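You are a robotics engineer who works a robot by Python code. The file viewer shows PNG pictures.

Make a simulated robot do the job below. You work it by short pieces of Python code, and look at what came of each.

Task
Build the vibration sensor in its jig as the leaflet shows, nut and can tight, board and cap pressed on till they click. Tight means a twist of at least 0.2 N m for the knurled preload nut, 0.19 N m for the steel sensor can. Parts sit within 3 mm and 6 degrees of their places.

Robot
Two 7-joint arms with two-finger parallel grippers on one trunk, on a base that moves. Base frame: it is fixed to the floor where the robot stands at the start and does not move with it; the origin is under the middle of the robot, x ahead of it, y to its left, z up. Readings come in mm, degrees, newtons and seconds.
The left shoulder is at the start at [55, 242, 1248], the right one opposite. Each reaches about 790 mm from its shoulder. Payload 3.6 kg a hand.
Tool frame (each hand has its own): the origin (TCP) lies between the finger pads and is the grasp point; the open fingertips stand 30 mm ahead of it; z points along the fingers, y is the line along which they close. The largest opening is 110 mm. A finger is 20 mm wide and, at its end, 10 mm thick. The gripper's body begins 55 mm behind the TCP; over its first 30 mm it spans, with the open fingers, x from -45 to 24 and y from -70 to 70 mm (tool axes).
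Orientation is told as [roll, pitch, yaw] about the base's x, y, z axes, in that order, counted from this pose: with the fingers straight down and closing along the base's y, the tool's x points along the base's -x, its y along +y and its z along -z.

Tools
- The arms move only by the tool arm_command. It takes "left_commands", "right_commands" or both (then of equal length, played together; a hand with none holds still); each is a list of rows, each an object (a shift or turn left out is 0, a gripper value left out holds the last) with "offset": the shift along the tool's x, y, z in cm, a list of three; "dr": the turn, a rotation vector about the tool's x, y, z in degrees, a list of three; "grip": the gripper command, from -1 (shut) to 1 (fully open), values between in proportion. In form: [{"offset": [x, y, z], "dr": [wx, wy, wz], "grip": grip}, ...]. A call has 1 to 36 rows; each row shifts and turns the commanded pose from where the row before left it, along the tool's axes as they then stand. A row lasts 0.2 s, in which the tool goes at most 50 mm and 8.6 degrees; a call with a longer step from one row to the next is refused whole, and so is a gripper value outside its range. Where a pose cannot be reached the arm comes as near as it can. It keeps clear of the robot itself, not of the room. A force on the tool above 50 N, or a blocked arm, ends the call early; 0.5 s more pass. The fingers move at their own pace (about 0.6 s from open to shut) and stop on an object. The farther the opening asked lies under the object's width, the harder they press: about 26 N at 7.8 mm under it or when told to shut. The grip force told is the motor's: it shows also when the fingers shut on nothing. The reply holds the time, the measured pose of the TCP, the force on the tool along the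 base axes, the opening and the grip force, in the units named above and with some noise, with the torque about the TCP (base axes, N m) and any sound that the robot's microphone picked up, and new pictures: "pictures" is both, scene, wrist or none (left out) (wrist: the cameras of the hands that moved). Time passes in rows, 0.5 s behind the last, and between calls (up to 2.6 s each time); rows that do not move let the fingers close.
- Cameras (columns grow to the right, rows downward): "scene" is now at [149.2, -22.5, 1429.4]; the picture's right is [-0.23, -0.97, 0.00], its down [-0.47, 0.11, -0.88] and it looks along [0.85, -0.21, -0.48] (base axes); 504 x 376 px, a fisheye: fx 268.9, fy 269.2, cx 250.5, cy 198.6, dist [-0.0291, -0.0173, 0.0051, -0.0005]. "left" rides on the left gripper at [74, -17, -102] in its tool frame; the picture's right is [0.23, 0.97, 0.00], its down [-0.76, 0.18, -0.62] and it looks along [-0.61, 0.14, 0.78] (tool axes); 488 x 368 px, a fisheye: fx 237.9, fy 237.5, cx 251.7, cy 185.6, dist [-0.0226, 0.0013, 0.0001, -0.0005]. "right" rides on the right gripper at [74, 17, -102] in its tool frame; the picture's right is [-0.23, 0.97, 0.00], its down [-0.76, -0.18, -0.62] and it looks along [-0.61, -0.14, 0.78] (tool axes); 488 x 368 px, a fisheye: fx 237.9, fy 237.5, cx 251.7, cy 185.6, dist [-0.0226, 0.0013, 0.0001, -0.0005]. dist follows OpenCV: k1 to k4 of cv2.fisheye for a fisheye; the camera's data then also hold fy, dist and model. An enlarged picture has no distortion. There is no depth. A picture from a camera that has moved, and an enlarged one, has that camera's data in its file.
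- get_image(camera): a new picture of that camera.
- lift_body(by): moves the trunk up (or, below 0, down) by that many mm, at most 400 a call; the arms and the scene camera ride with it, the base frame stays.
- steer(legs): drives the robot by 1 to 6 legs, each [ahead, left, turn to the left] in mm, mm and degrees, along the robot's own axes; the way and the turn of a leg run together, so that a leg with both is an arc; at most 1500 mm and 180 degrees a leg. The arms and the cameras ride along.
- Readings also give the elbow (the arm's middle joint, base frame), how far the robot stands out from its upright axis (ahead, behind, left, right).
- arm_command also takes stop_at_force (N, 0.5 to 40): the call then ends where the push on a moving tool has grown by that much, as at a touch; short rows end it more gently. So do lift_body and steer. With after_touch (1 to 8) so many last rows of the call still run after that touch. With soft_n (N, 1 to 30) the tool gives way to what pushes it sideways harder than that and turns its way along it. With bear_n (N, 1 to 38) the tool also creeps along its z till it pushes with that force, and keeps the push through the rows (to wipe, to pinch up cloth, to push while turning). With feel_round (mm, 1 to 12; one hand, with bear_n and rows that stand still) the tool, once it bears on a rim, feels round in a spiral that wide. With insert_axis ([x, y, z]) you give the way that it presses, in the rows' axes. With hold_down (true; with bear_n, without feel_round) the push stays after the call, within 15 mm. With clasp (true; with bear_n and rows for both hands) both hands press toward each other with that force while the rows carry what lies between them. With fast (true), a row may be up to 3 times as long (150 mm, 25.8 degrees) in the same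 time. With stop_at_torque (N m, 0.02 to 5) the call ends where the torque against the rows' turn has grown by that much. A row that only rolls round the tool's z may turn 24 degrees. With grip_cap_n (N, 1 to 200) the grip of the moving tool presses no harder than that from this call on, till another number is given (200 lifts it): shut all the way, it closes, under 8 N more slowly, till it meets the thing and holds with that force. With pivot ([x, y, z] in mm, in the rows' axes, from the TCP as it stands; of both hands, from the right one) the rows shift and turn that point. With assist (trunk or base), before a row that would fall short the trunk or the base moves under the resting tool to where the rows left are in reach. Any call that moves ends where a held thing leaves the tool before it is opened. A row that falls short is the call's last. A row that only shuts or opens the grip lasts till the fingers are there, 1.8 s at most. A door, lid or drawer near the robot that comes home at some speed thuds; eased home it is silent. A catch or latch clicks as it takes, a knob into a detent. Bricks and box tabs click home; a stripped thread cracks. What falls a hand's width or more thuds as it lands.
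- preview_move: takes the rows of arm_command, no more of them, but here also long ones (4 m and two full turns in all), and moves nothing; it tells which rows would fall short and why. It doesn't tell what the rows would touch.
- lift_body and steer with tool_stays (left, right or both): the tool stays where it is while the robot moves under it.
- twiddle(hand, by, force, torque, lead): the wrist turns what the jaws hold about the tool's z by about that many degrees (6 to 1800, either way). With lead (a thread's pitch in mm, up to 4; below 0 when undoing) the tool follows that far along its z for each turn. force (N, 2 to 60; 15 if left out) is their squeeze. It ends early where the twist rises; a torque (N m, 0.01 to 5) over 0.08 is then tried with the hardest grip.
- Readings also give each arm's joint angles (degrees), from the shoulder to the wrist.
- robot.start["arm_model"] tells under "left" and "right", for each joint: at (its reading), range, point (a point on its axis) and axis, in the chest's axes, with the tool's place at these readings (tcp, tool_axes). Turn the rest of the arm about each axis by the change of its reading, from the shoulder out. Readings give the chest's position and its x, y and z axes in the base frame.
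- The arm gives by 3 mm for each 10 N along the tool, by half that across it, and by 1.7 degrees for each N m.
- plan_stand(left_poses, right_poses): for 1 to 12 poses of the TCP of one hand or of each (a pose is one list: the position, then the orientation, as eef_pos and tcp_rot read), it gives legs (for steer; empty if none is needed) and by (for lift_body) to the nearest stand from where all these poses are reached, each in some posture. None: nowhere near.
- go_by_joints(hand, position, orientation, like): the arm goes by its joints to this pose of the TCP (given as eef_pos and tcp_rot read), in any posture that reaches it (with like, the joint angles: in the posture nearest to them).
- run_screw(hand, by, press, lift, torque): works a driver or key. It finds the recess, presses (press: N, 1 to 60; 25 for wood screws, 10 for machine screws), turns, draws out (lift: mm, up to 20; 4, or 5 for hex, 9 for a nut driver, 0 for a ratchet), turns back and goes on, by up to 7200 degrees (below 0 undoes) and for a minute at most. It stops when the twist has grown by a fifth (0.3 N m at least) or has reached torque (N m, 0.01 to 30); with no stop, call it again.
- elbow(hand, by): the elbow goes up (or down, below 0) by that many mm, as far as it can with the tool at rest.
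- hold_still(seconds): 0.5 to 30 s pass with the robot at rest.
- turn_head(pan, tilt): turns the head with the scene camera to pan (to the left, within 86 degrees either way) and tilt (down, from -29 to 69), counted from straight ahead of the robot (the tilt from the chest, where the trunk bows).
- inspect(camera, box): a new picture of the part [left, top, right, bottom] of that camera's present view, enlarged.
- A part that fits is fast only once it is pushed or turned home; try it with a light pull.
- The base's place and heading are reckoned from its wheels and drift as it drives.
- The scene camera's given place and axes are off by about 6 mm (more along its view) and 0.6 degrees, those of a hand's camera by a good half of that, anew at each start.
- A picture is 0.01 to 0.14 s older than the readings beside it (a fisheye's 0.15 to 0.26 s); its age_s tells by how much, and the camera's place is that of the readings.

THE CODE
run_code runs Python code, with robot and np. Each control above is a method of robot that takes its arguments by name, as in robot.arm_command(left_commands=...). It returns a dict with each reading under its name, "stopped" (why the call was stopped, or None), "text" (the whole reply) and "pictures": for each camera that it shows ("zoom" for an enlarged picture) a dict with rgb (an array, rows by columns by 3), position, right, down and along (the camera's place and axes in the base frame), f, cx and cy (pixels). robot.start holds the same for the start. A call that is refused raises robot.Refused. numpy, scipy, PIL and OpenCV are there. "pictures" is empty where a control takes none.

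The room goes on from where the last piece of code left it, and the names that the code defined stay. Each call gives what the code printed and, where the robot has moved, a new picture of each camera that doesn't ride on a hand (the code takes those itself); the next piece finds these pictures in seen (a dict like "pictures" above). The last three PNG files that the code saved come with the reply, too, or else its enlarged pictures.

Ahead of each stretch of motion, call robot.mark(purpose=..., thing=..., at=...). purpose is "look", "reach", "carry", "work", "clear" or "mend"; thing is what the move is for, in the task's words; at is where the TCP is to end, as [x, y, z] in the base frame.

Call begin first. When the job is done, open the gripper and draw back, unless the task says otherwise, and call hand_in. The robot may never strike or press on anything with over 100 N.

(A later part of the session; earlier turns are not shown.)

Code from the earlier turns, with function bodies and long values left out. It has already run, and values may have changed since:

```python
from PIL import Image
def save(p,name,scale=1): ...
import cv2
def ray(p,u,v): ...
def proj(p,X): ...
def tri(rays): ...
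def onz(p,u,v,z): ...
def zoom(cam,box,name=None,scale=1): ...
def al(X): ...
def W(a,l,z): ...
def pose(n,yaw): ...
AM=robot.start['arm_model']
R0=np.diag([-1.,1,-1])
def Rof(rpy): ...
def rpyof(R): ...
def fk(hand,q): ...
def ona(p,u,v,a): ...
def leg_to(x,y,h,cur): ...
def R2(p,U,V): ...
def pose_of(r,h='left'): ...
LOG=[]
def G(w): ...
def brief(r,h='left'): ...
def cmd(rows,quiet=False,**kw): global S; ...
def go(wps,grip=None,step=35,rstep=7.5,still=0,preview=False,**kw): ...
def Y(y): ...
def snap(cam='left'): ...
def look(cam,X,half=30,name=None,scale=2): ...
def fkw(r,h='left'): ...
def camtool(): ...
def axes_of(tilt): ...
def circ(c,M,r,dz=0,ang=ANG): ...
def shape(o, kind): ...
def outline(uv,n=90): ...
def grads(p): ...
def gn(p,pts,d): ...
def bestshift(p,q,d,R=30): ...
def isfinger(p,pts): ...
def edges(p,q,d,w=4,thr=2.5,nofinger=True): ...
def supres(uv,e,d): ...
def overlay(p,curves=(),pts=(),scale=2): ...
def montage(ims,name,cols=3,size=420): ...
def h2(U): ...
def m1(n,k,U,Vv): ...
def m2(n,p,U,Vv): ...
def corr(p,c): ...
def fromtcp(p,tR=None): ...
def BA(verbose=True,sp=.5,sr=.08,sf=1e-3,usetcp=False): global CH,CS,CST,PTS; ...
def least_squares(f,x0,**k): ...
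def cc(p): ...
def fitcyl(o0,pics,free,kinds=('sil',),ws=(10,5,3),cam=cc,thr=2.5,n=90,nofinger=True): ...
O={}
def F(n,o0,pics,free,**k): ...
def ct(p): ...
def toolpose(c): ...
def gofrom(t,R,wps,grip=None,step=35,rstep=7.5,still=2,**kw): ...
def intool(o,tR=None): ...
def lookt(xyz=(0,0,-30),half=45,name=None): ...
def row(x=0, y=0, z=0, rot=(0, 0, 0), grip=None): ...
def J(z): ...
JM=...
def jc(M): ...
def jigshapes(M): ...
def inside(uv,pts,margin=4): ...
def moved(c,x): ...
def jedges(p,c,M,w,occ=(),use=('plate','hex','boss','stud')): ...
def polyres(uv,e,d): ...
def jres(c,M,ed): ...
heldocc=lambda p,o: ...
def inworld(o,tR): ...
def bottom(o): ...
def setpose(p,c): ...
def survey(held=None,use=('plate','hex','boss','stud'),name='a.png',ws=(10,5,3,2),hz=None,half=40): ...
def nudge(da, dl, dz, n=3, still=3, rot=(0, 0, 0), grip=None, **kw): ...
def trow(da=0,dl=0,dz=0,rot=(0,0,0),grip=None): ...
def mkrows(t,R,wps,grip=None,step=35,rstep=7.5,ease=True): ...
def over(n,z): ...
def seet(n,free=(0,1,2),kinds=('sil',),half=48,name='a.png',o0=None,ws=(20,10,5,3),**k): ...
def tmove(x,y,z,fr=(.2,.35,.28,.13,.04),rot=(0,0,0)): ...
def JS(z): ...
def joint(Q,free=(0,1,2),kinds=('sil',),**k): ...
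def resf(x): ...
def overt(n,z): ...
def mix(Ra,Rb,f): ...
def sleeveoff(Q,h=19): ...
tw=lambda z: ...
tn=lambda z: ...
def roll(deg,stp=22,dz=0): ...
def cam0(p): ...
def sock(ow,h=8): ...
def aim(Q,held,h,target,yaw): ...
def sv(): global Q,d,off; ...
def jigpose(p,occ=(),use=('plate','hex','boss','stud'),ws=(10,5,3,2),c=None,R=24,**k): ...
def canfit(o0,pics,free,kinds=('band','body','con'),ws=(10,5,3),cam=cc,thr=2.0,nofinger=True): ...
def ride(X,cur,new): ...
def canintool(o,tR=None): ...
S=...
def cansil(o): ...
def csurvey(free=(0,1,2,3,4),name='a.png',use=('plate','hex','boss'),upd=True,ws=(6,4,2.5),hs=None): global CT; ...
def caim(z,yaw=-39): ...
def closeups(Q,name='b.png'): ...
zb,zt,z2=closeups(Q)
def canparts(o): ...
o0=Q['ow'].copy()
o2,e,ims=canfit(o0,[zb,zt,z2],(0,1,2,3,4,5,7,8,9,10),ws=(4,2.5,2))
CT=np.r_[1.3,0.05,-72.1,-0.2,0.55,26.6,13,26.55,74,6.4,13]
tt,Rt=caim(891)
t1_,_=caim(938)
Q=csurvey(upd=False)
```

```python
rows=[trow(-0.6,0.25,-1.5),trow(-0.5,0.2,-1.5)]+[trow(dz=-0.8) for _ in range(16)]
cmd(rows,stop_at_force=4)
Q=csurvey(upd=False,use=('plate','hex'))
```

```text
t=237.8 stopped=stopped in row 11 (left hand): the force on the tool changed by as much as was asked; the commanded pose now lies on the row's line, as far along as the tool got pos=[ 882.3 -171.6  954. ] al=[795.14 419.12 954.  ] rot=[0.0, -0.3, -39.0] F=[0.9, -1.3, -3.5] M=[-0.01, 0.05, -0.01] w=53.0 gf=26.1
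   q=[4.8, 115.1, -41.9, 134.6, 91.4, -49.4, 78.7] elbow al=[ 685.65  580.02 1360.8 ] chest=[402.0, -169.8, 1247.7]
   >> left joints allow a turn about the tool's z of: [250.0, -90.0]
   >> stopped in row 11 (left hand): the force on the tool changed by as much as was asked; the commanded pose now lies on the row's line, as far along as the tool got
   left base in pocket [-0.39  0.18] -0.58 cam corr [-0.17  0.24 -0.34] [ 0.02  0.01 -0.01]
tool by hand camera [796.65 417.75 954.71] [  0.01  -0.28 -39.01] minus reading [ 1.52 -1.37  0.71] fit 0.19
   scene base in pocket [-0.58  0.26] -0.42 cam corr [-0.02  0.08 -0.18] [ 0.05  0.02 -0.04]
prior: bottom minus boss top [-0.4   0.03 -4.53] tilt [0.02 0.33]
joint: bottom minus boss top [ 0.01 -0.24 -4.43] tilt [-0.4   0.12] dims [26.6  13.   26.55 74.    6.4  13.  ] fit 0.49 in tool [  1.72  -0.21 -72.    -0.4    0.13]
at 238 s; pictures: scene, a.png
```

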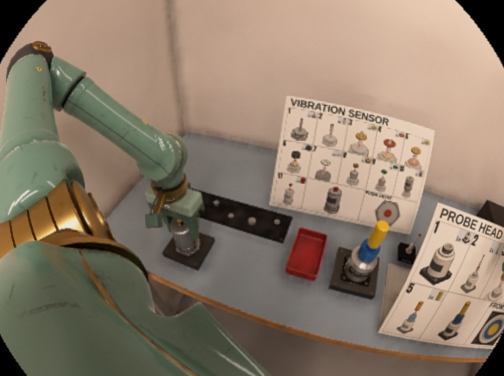

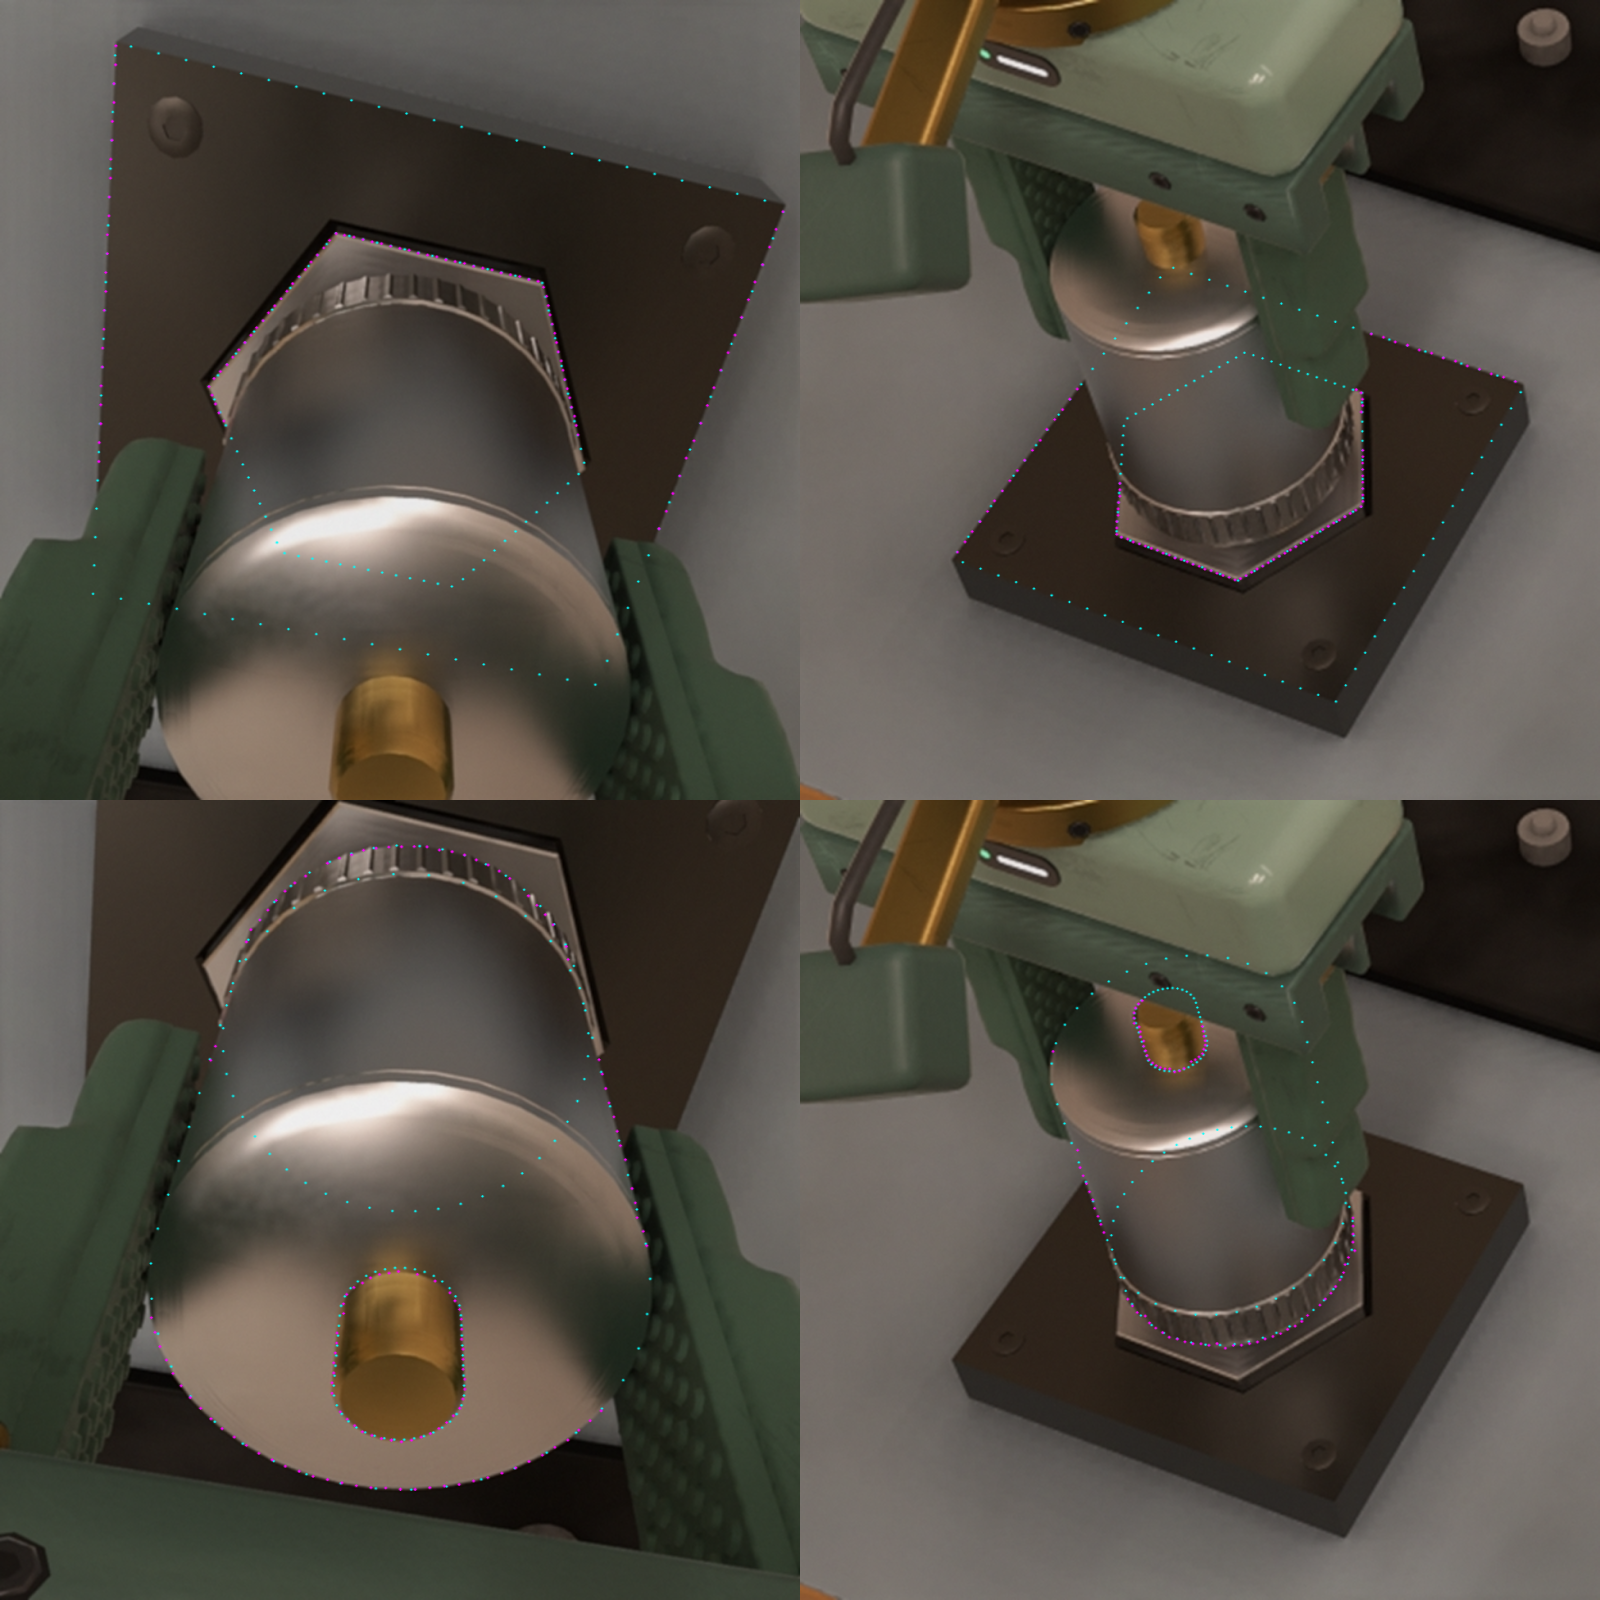

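```python
for l_ in LOG:
    if 'rolled' in l_['text'] or 'stroke' in l_['text']: print(l_['time_s'],l_['left_tcp_rot'],[x for x in l_['text'].split('\n') if 'roll' in x or 'stroke' in x or 'twist' in x])
Qc0=Q
robot.mark(purpose="work", thing="steel sensor can", at=(np.array(S['left_eef_pos'])-[0,0,5]).tolist())
S=robot.twiddle(hand='left',by=360,force=20,torque=0.3,lead=1.5); LOG.append(S); brief(S)
def canscene(o0,free=(2,),name='a.png'):
    zs=look('scene',J(905),33)
    c2,x2,e2,im2=jigpose(zs,[proj(cam0(zs),cansil(o0))],('plate','hex')); setpose(zs,c2)
    o,e,ims=canfit(o0,[zs],free,kinds=('band',),ws=(5,3,2)); print('bottom minus hex top',al(o[:3]-JS(JM['hz'])),round(e,2))
    montage([overlay(zs),ims[0]],name,2,900); return o,zs
oc_,zs=canscene(np.r_[JS(881.3),0,0,CT[5:]])
```

```text
192.2 [-0.1, -0.5, -169.6] ['fingers rolled: 1263.0', 'strokes: 10', 'stopped: the twist at the wrist rose to the torque asked for']
t=249.9 stopped=None pos=[ 884.  -173.6  955.1] al=[797.71 418.62 955.1 ] rot=[0.0, 0.5, 140.8] F=[-0.4, 0.8, -0.2] M=[0.01, -0.01, -0.02] w=66.9 gf=0.0
   q=[-3.5, 119.3, -37.3, 134.3, 89.8, -42.3, -101.6] elbow al=[ 705.31  562.59 1380.1 ] chest=[400.7, -170.6, 1248.2]
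   >> left_mean force: [-0.04, -0.13, -1.03]
   >> right_mean force: [0.3, 0.15, -0.16]
   >> fingers rolled: 360.0
   >> strokes: 3
   scene base in pocket [-0.41 -0.01] -1.04 cam corr [-0.1  0.   0. ] [ 0.03  0.01 -0.04]
bottom minus hex top [0.   0.   3.58] 0.4
at 250 s; pictures: scene, a.png
```

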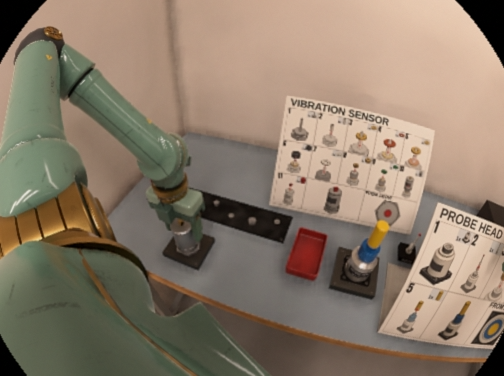

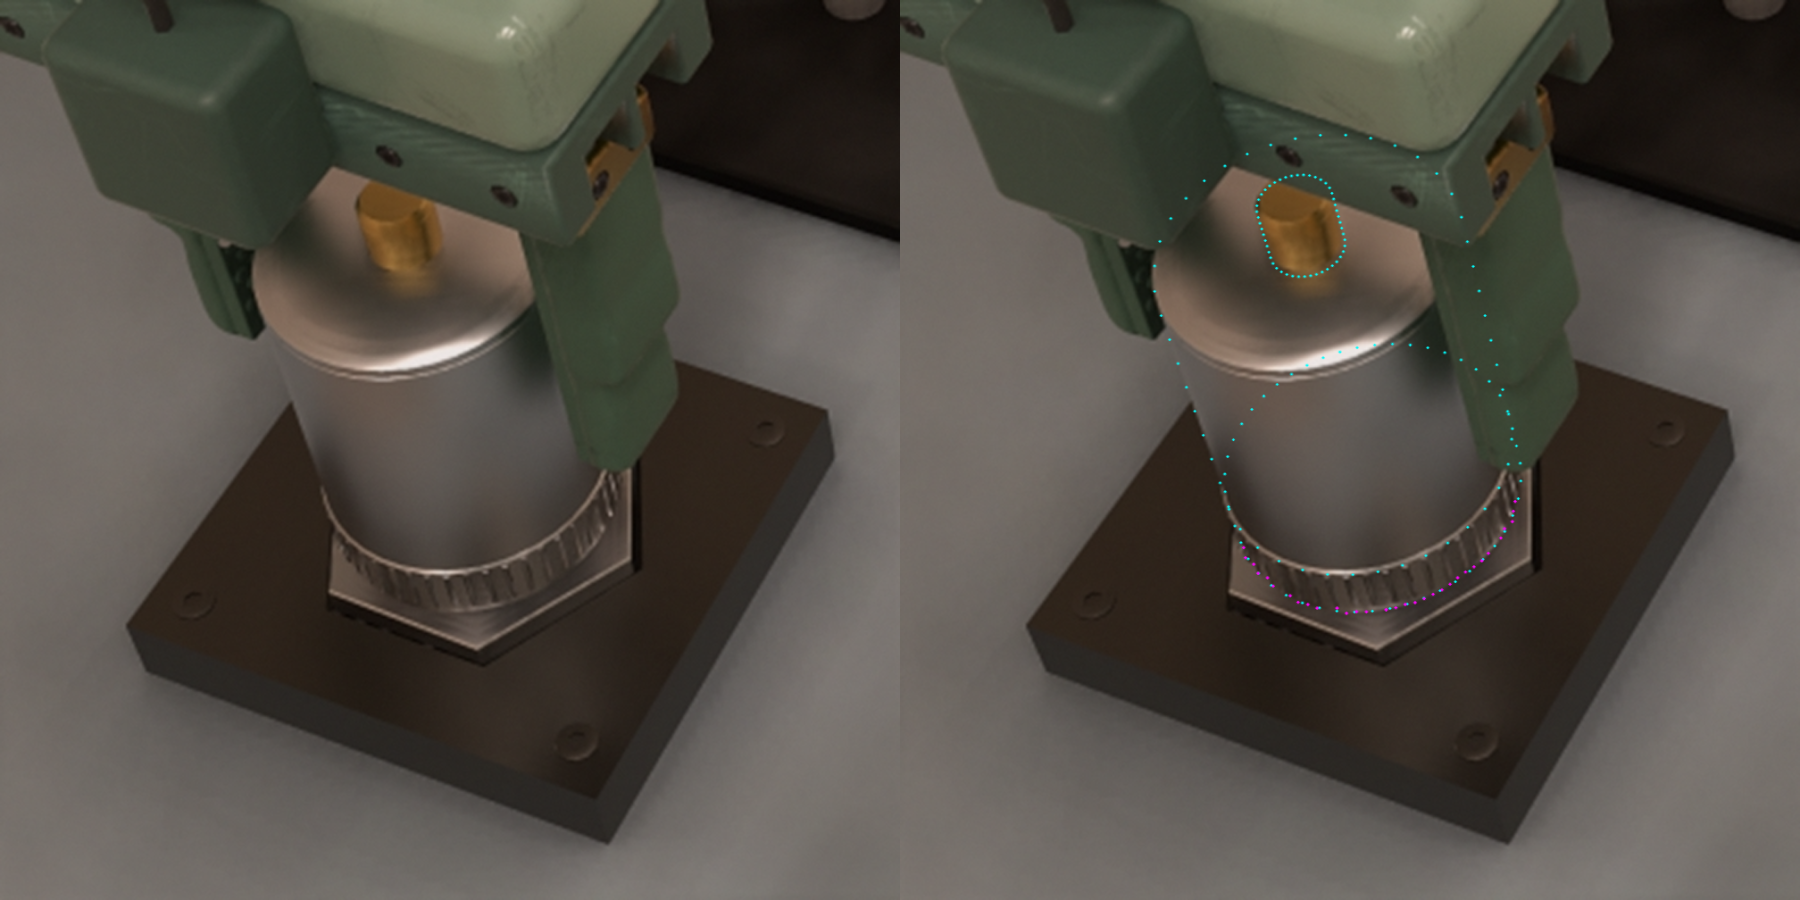

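```python
o_,e_,_=canfit(np.r_[JS(882.6),0,0,CT[5:]],[Qc0['zs']],(2,),kinds=('band',),ws=(5,3,2)); print('before',o_[2]-JM['hz'])
zs_1=zs
S=robot.twiddle(hand='left',by=1260,force=20,torque=0.3,lead=1.5); LOG.append(S); brief(S)
oc_,zs=canscene(np.r_[JS(877.8),0,0,CT[5:]])
```

```text
before 4.827496735370914
t=283.3 stopped=the twist at the wrist rose to the torque asked for pos=[ 882.4 -171.8  951.4] al=[795.34 419.02 951.4 ] rot=[0.0, 0.6, -156.8] F=[1.3, 0.0, 1.2] M=[0.0, -0.01, -0.01] w=66.8 gf=0.0
   q=[-11.1, 123.7, -34.0, 134.2, 87.3, -35.9, -37.7] elbow al=[ 719.12  537.77 1393.8 ] chest=[400.8, -170.1, 1248.3]
   >> left_mean force: [-0.12, -0.05, 0.33]
   >> right_mean force: [-0.2, -0.12, 0.1]
   >> fingers rolled: 713.0
   >> strokes: 6
   >> stopped: the twist at the wrist rose to the torque asked for
   scene base in pocket [-0.11  0.19] 0.44 cam corr [ 0.2  -0.01  0.19] [ 0.03 -0.   -0.05]
bottom minus hex top [0.   0.   1.83] 0.47
at 283 s; pictures: scene, a.png
```

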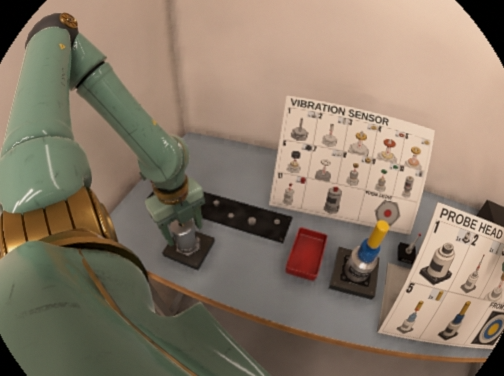

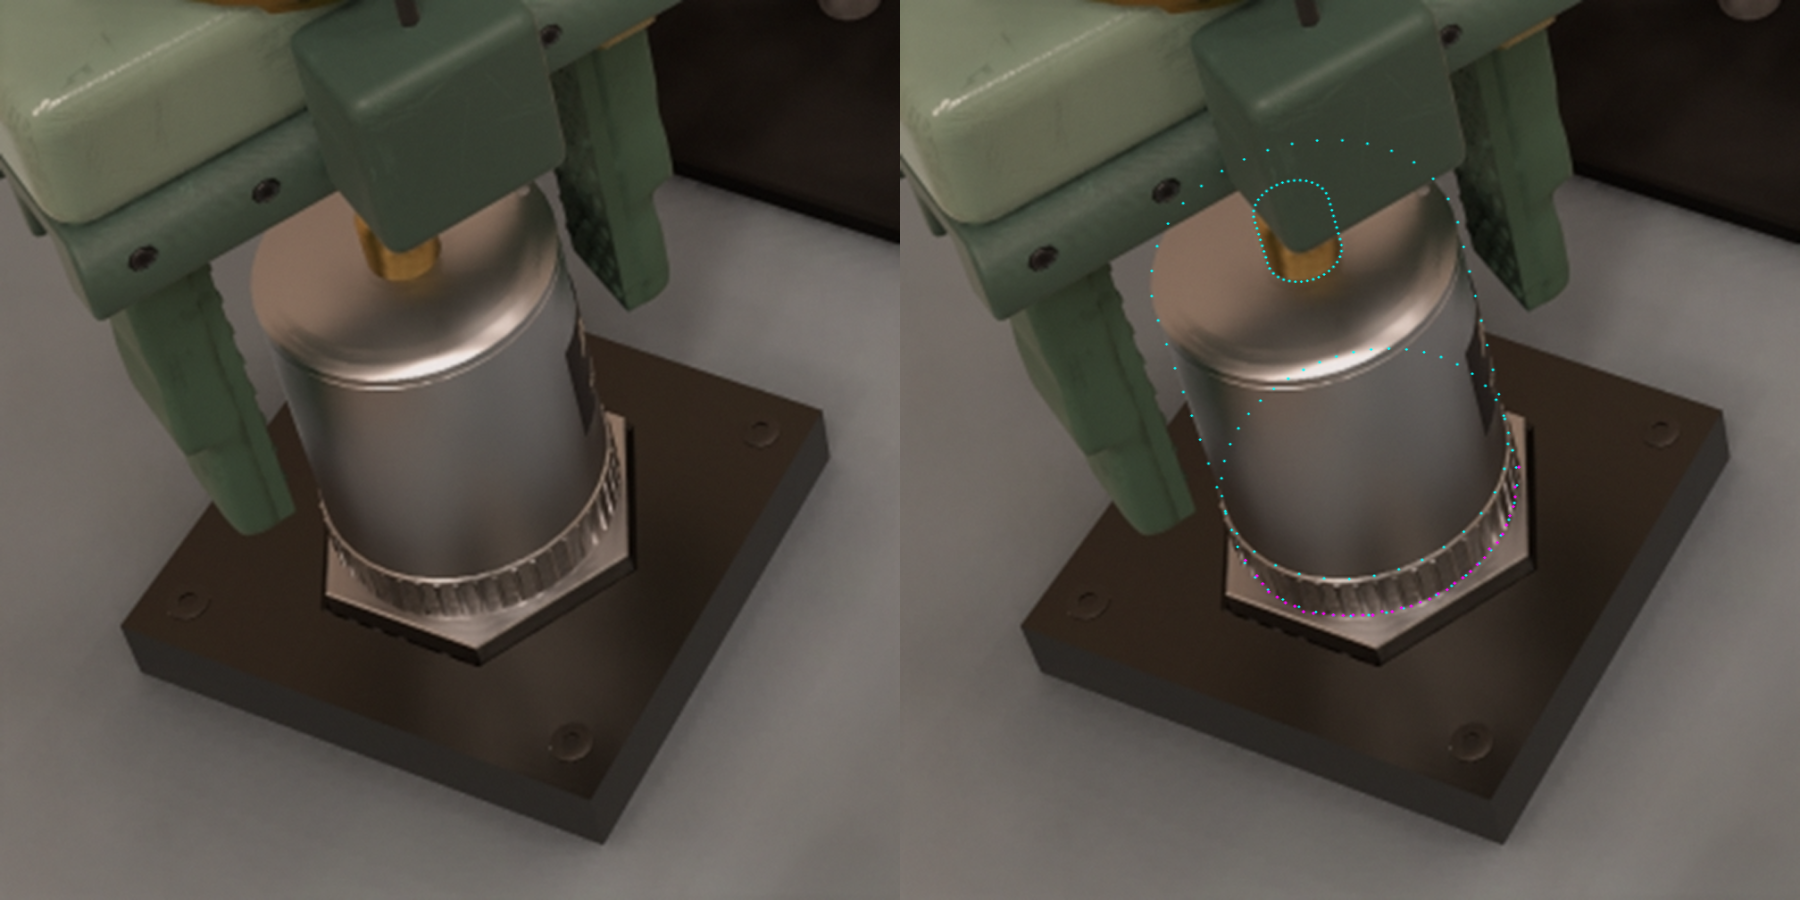

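```python
za=look('scene',JS(882)+W(-15,-15,0),16)
zb=look('left',JS(884),50)
pr_=snap('right')
montage([overlay(za),overlay(zb),cv2.copyMakeBorder(pr_['rgb'],60,60,0,0,cv2.BORDER_CONSTANT),cv2.copyMakeBorder(snap()['rgb'],60,60,0,0,cv2.BORDER_CONSTANT)],'a.png',2,900)
zl3=zoom('scene',[322,192,344,214],'b.png',2)
```

```text
at 283 s; pictures: a.png, b.png
```

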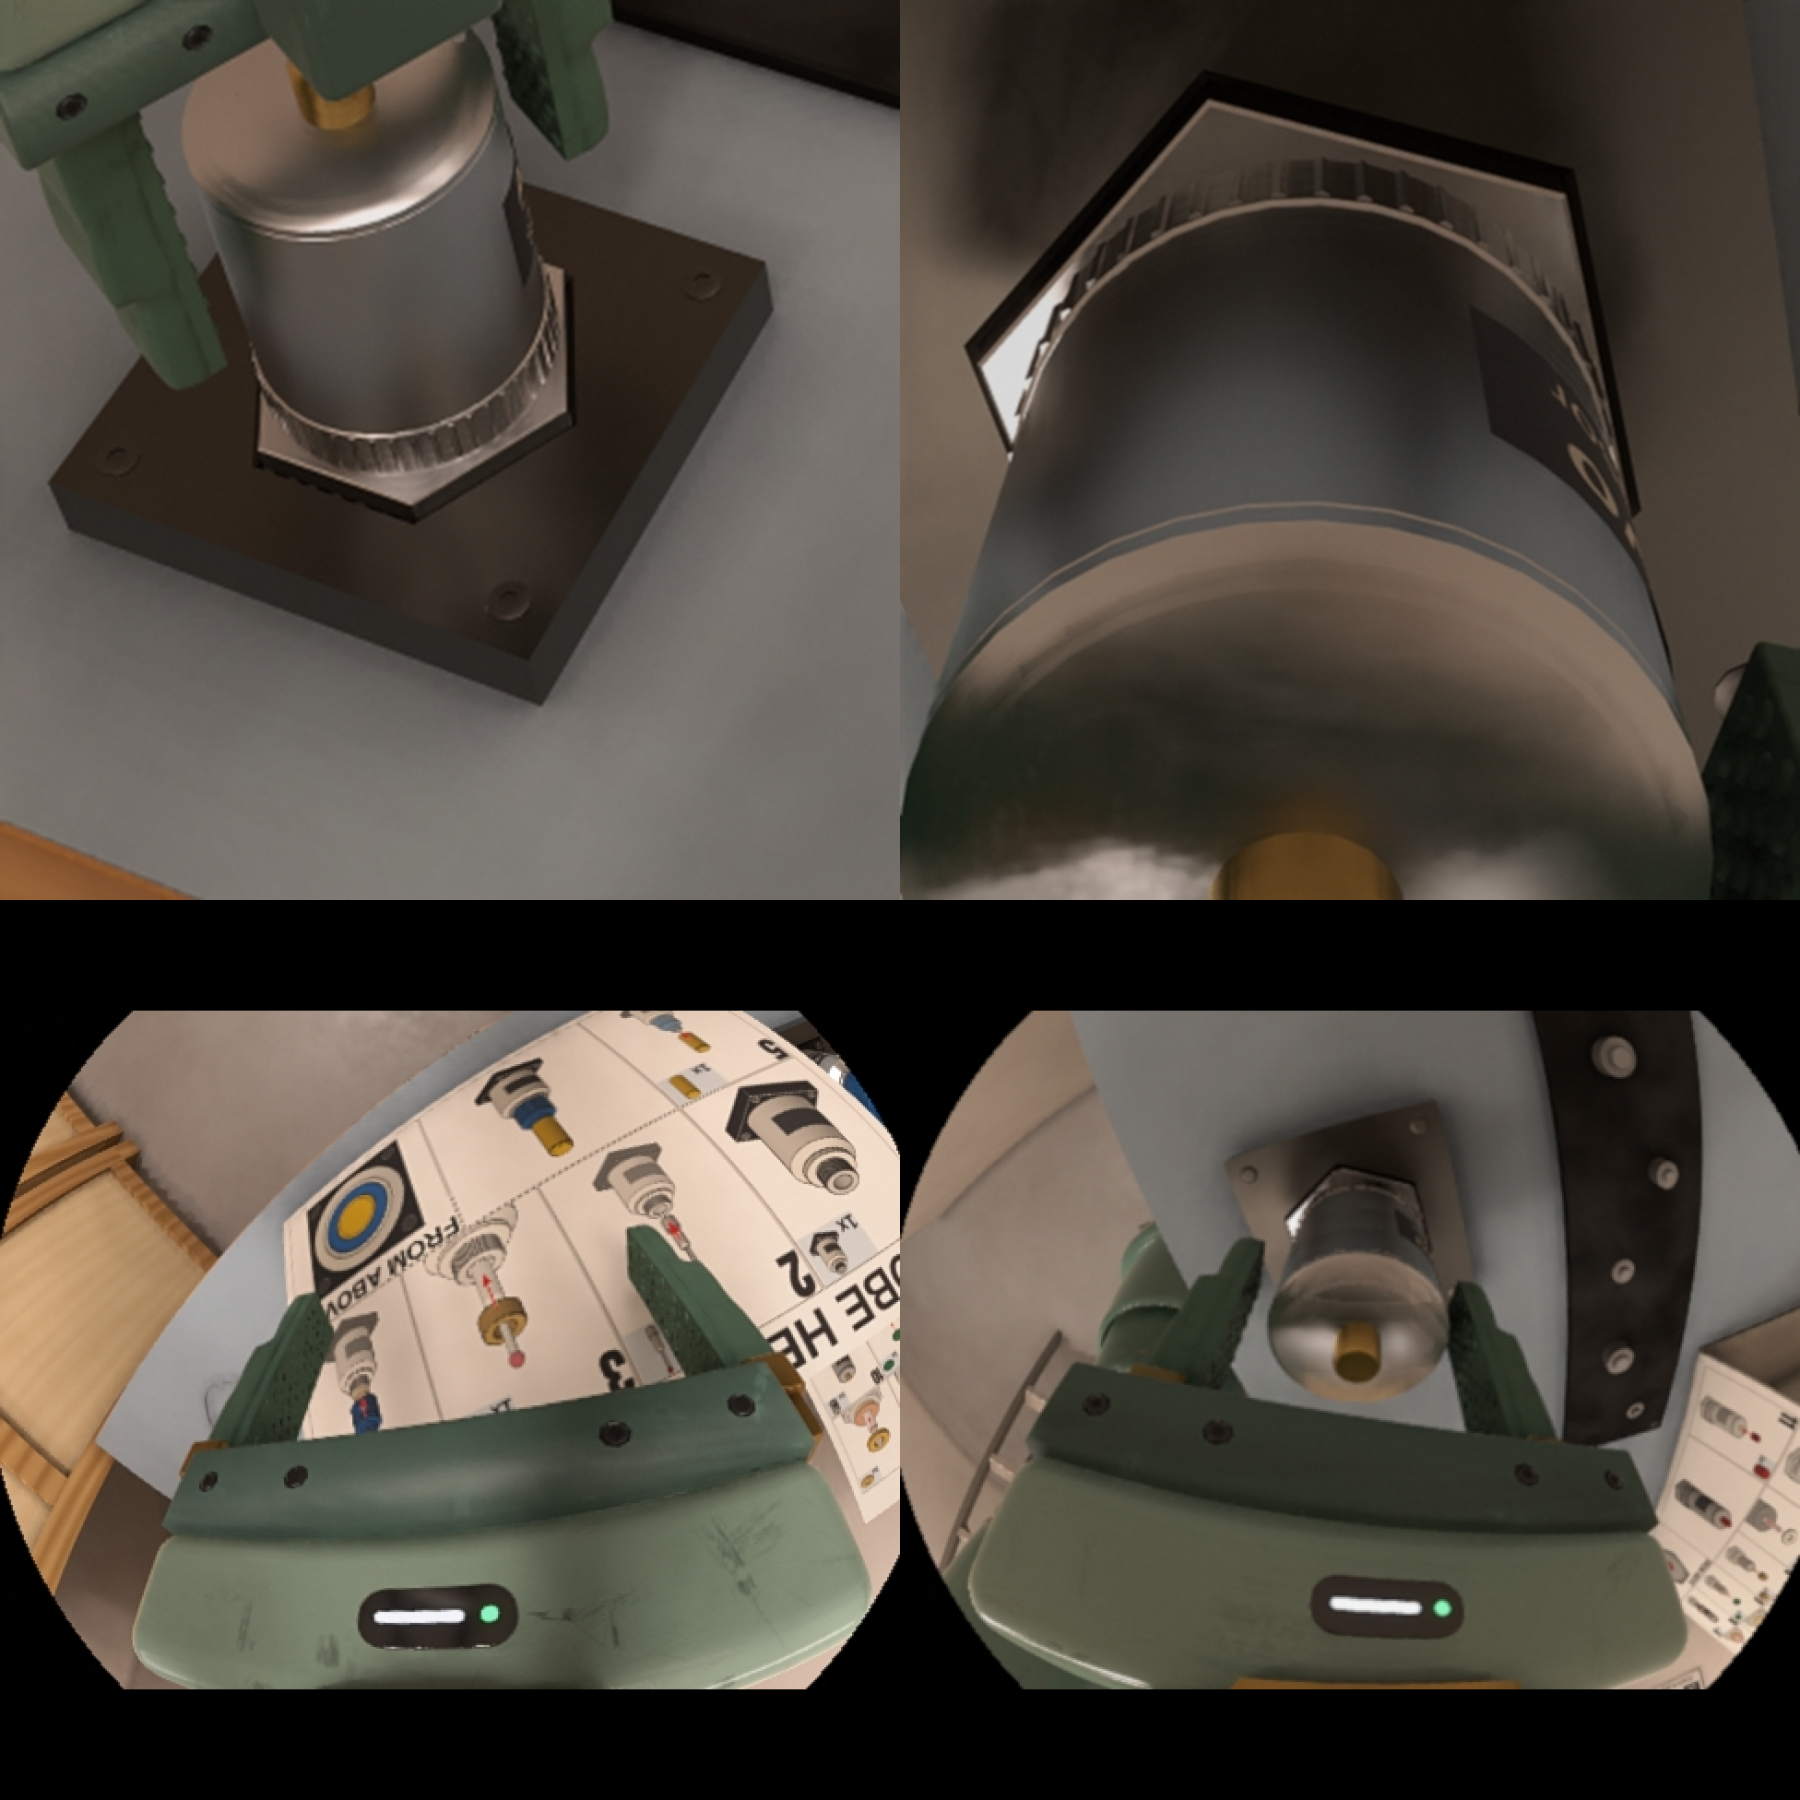

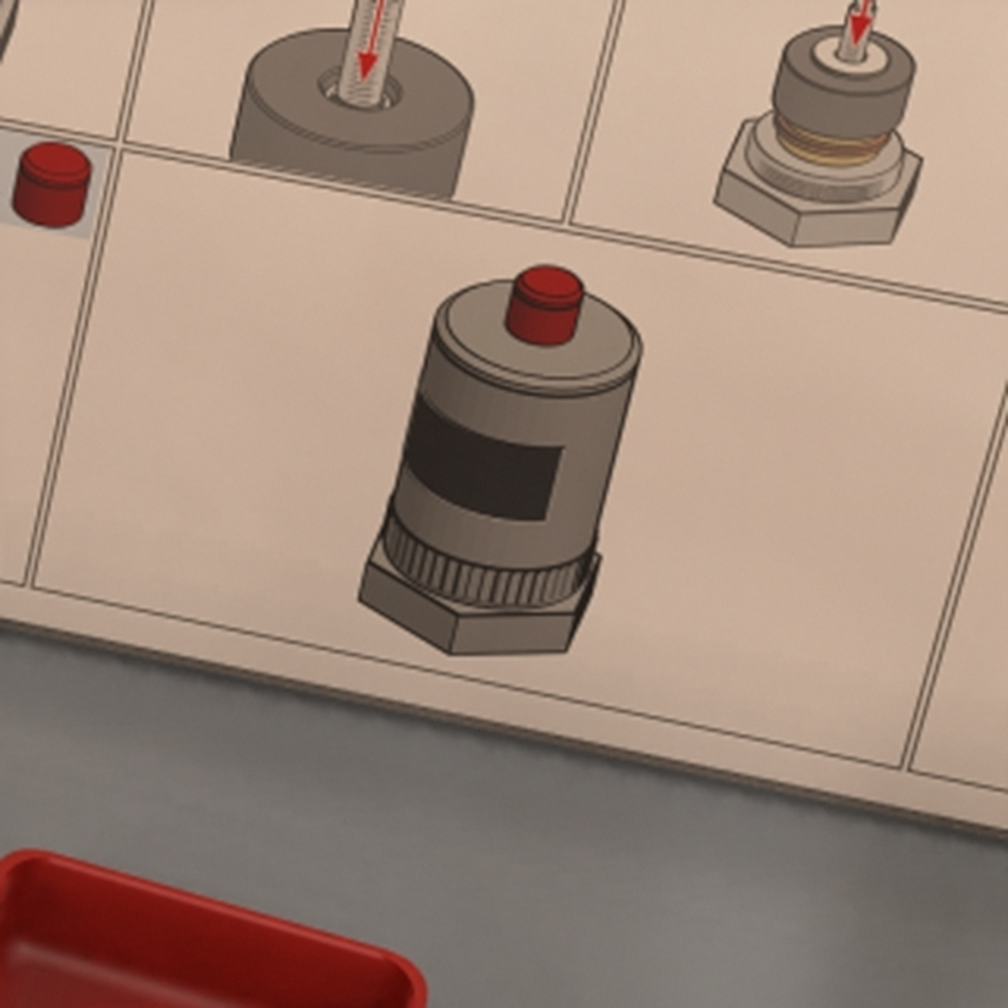

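```python
acc=np.mean([zoom('scene',[322,192,344,214])['rgb'].astype(float) for _ in range(4)],0).astype(np.uint8)
crop=cv2.resize(acc[235:335,170:310],None,fx=10,fy=10,interpolation=cv2.INTER_CUBIC); Image.fromarray(crop).save('a.png')
zcap=look('scene',O['cap'][:3],30)
o,e,ims=fitcyl(O['cap'],[zcap],(0,1),ws=(14,8,4,2)); print('cap',al(o[:3]),e); CAPs=o
ln=lambda l,z:proj(cc(zcap),np.array([W(a,l,z) for a in np.arange(850,1150,8.)]))
Image.fromarray(overlay(zcap,[outline(proj(cc(zcap),shape(o,'sil')),20)[0],ln(710,860)],[ln(735,860)])).save('b.png')
print(AM['left']['range'])
```

```text
cap [974.7  656.96 872.49] 0.2426473007515053
[[-66.0, 170.0], [-23.0, 147.0], [-147.0, 147.0], [2.0, 144.0], [-164.0, 164.0], [-164.0, 164.0], [-172.0, 172.0]]
at 283 s; pictures: a.png, b.png
```

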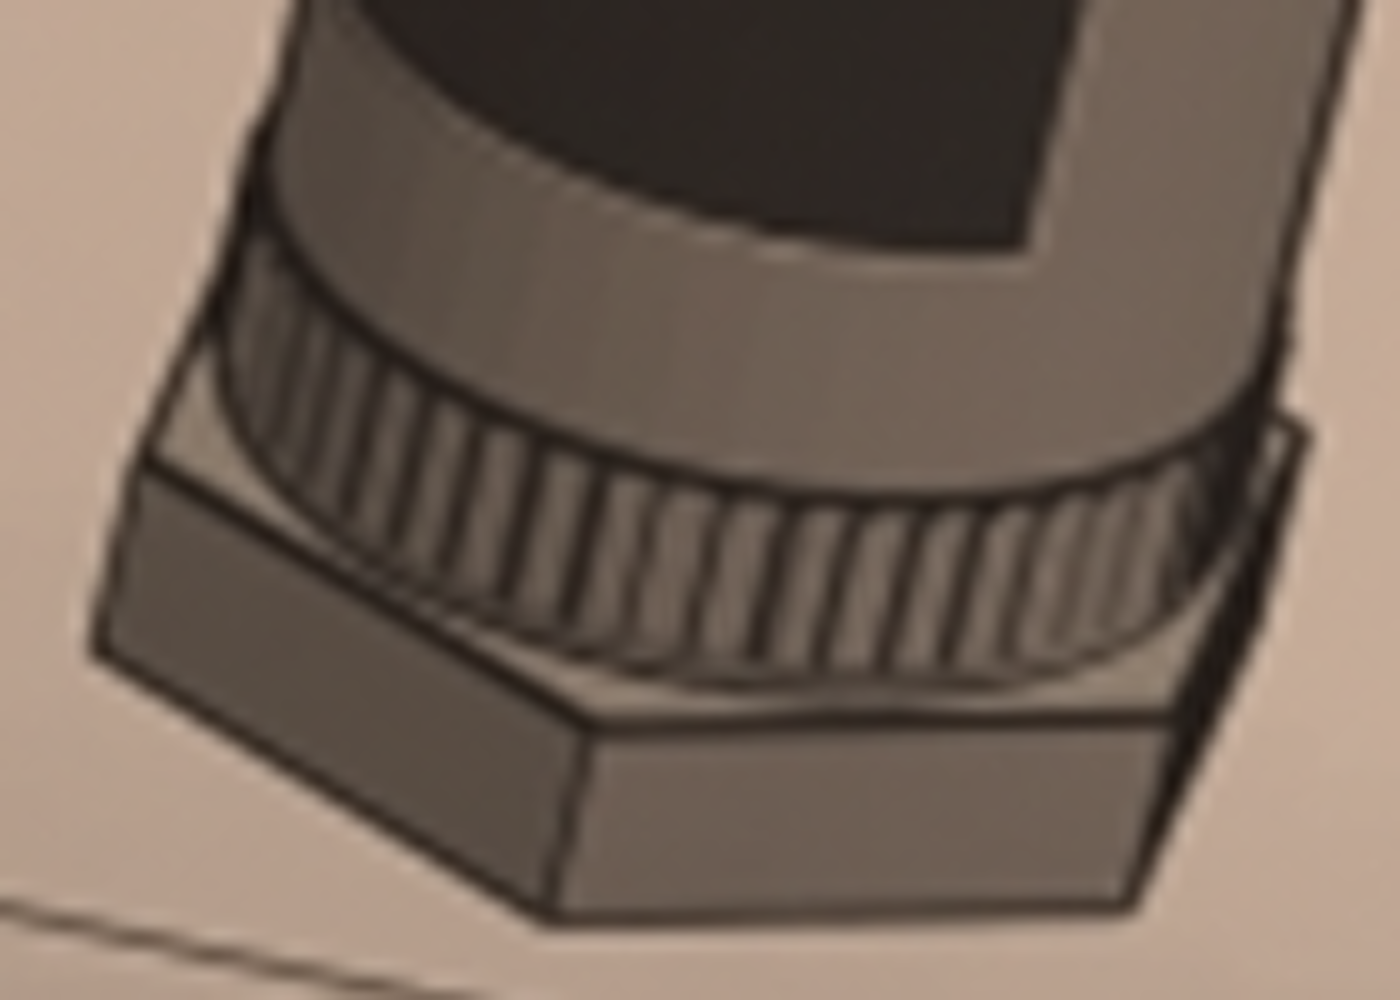

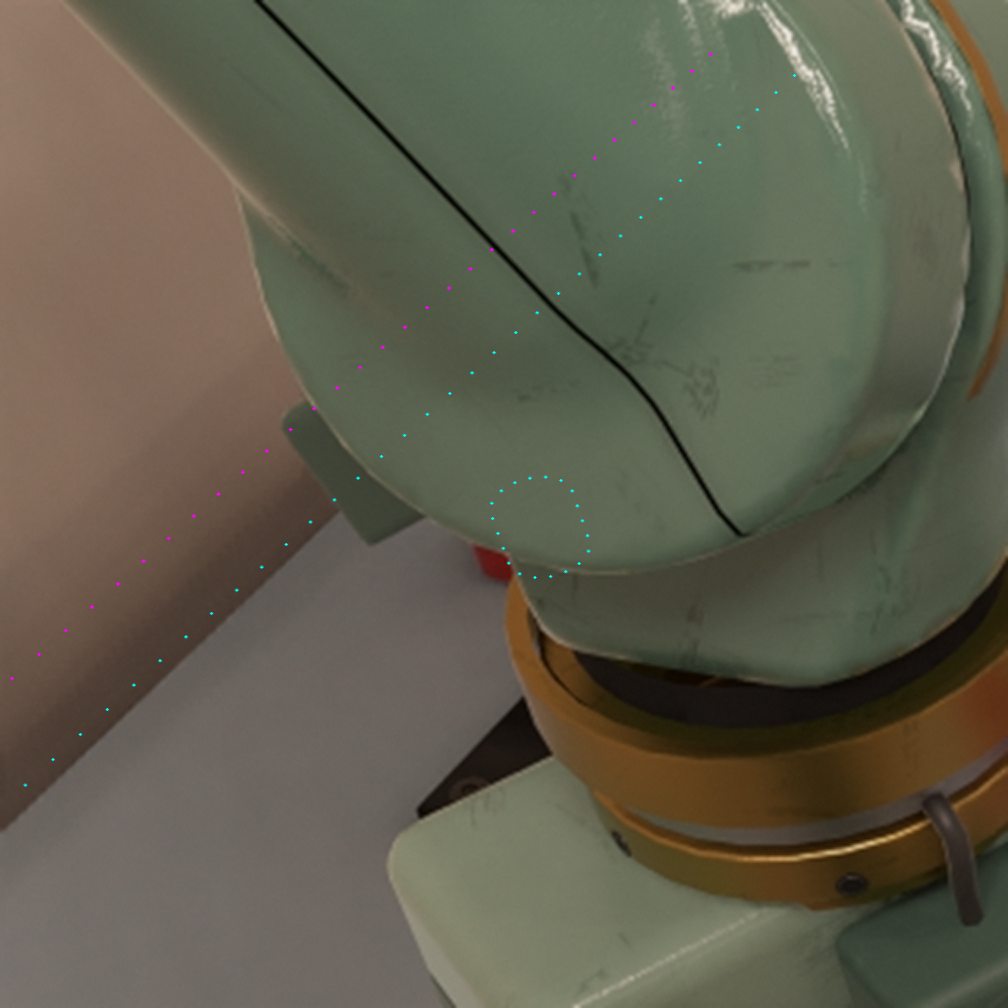

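```python
ph=snap(); c=cam0(ph)
for uv in ((105.7,37.6),(8,116),(55,72)): print(al(onz(c,*uv,0)))
zw=zoom('left',[0,10,130,140]); zw['cam']='left'; zw['tcp']=pose_of(S)
def camz(z,p):
    # pose of an enlarged hand picture, with my calibration
    return cam0(z)
im1=overlay(zw,[proj(cam0(zw),np.array([W(a,735,0) for a in np.arange(-200,700,15.)]))],[proj(cam0(zw),np.array([W(a,700,0) for a in np.arange(-200,700,15.)]))])
zw2=look('scene',W(1290,735,1050),70)
im2=overlay(zw2,[proj(cc(zw2),np.array([W(1290,735,z) for z in np.arange(860,1400,15.)]))])
# seat of the can with both cameras
oc_=np.r_[JS(879.2),0,0,CT[5:]]
zj=look('left',J(880),72); c_,x_,e_,im3=jigpose(zj,[proj(cam0(zj),cansil(oc_))],('plate','hex')); setpose(zj,c_)
zt=lookt((0,0,-10),72); setpose(zt,c_)
zs=look('scene',J(905),33); c2,x2,e2,_=jigpose(zs,[proj(cam0(zs),cansil(oc_))],('plate','hex')); setpose(zs,c2)
oc_[:3]=JS(879.2)
o2,e,ims=canfit(oc_,[zj,zs],(2,5),kinds=('band',),ws=(4,3,2)); print(al(o2[:3]-JS(JM['hz'])),o2[3:],e)
o3,e,_=canfit(oc_,[zt,zs],(0,1,2),kinds=('body','con'),ws=(6,4,3,2)); print(al(o3[:3]-JS(JM['hz'])),o3[3:],e)
montage([im1,im2]+ims,'a.png',2,800)
```

```text
[167.2  729.56   0.  ]
[-938.56  771.7     0.  ]
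[-241.02  746.83    0.  ]
   left base in pocket [-0.32  0.21] 0.53 cam corr [-0.29 -0.12 -2.18] [ 0.02  0.01 -0.  ]
   scene base in pocket [-0.07  0.18] 0.37 cam corr [ 0.11  0.   -0.23] [ 0.04 -0.01 -0.05]
[0.  0.  2.3] [ 0.    0.   26.85 13.   26.55 74.    6.4  13.  ] 0.2894869989286235
[0.38 0.46 1.24] [ 0.    0.   26.6  13.   26.55 74.    6.4  13.  ] 0.42259939168630467
at 283 s; pictures: a.png
```

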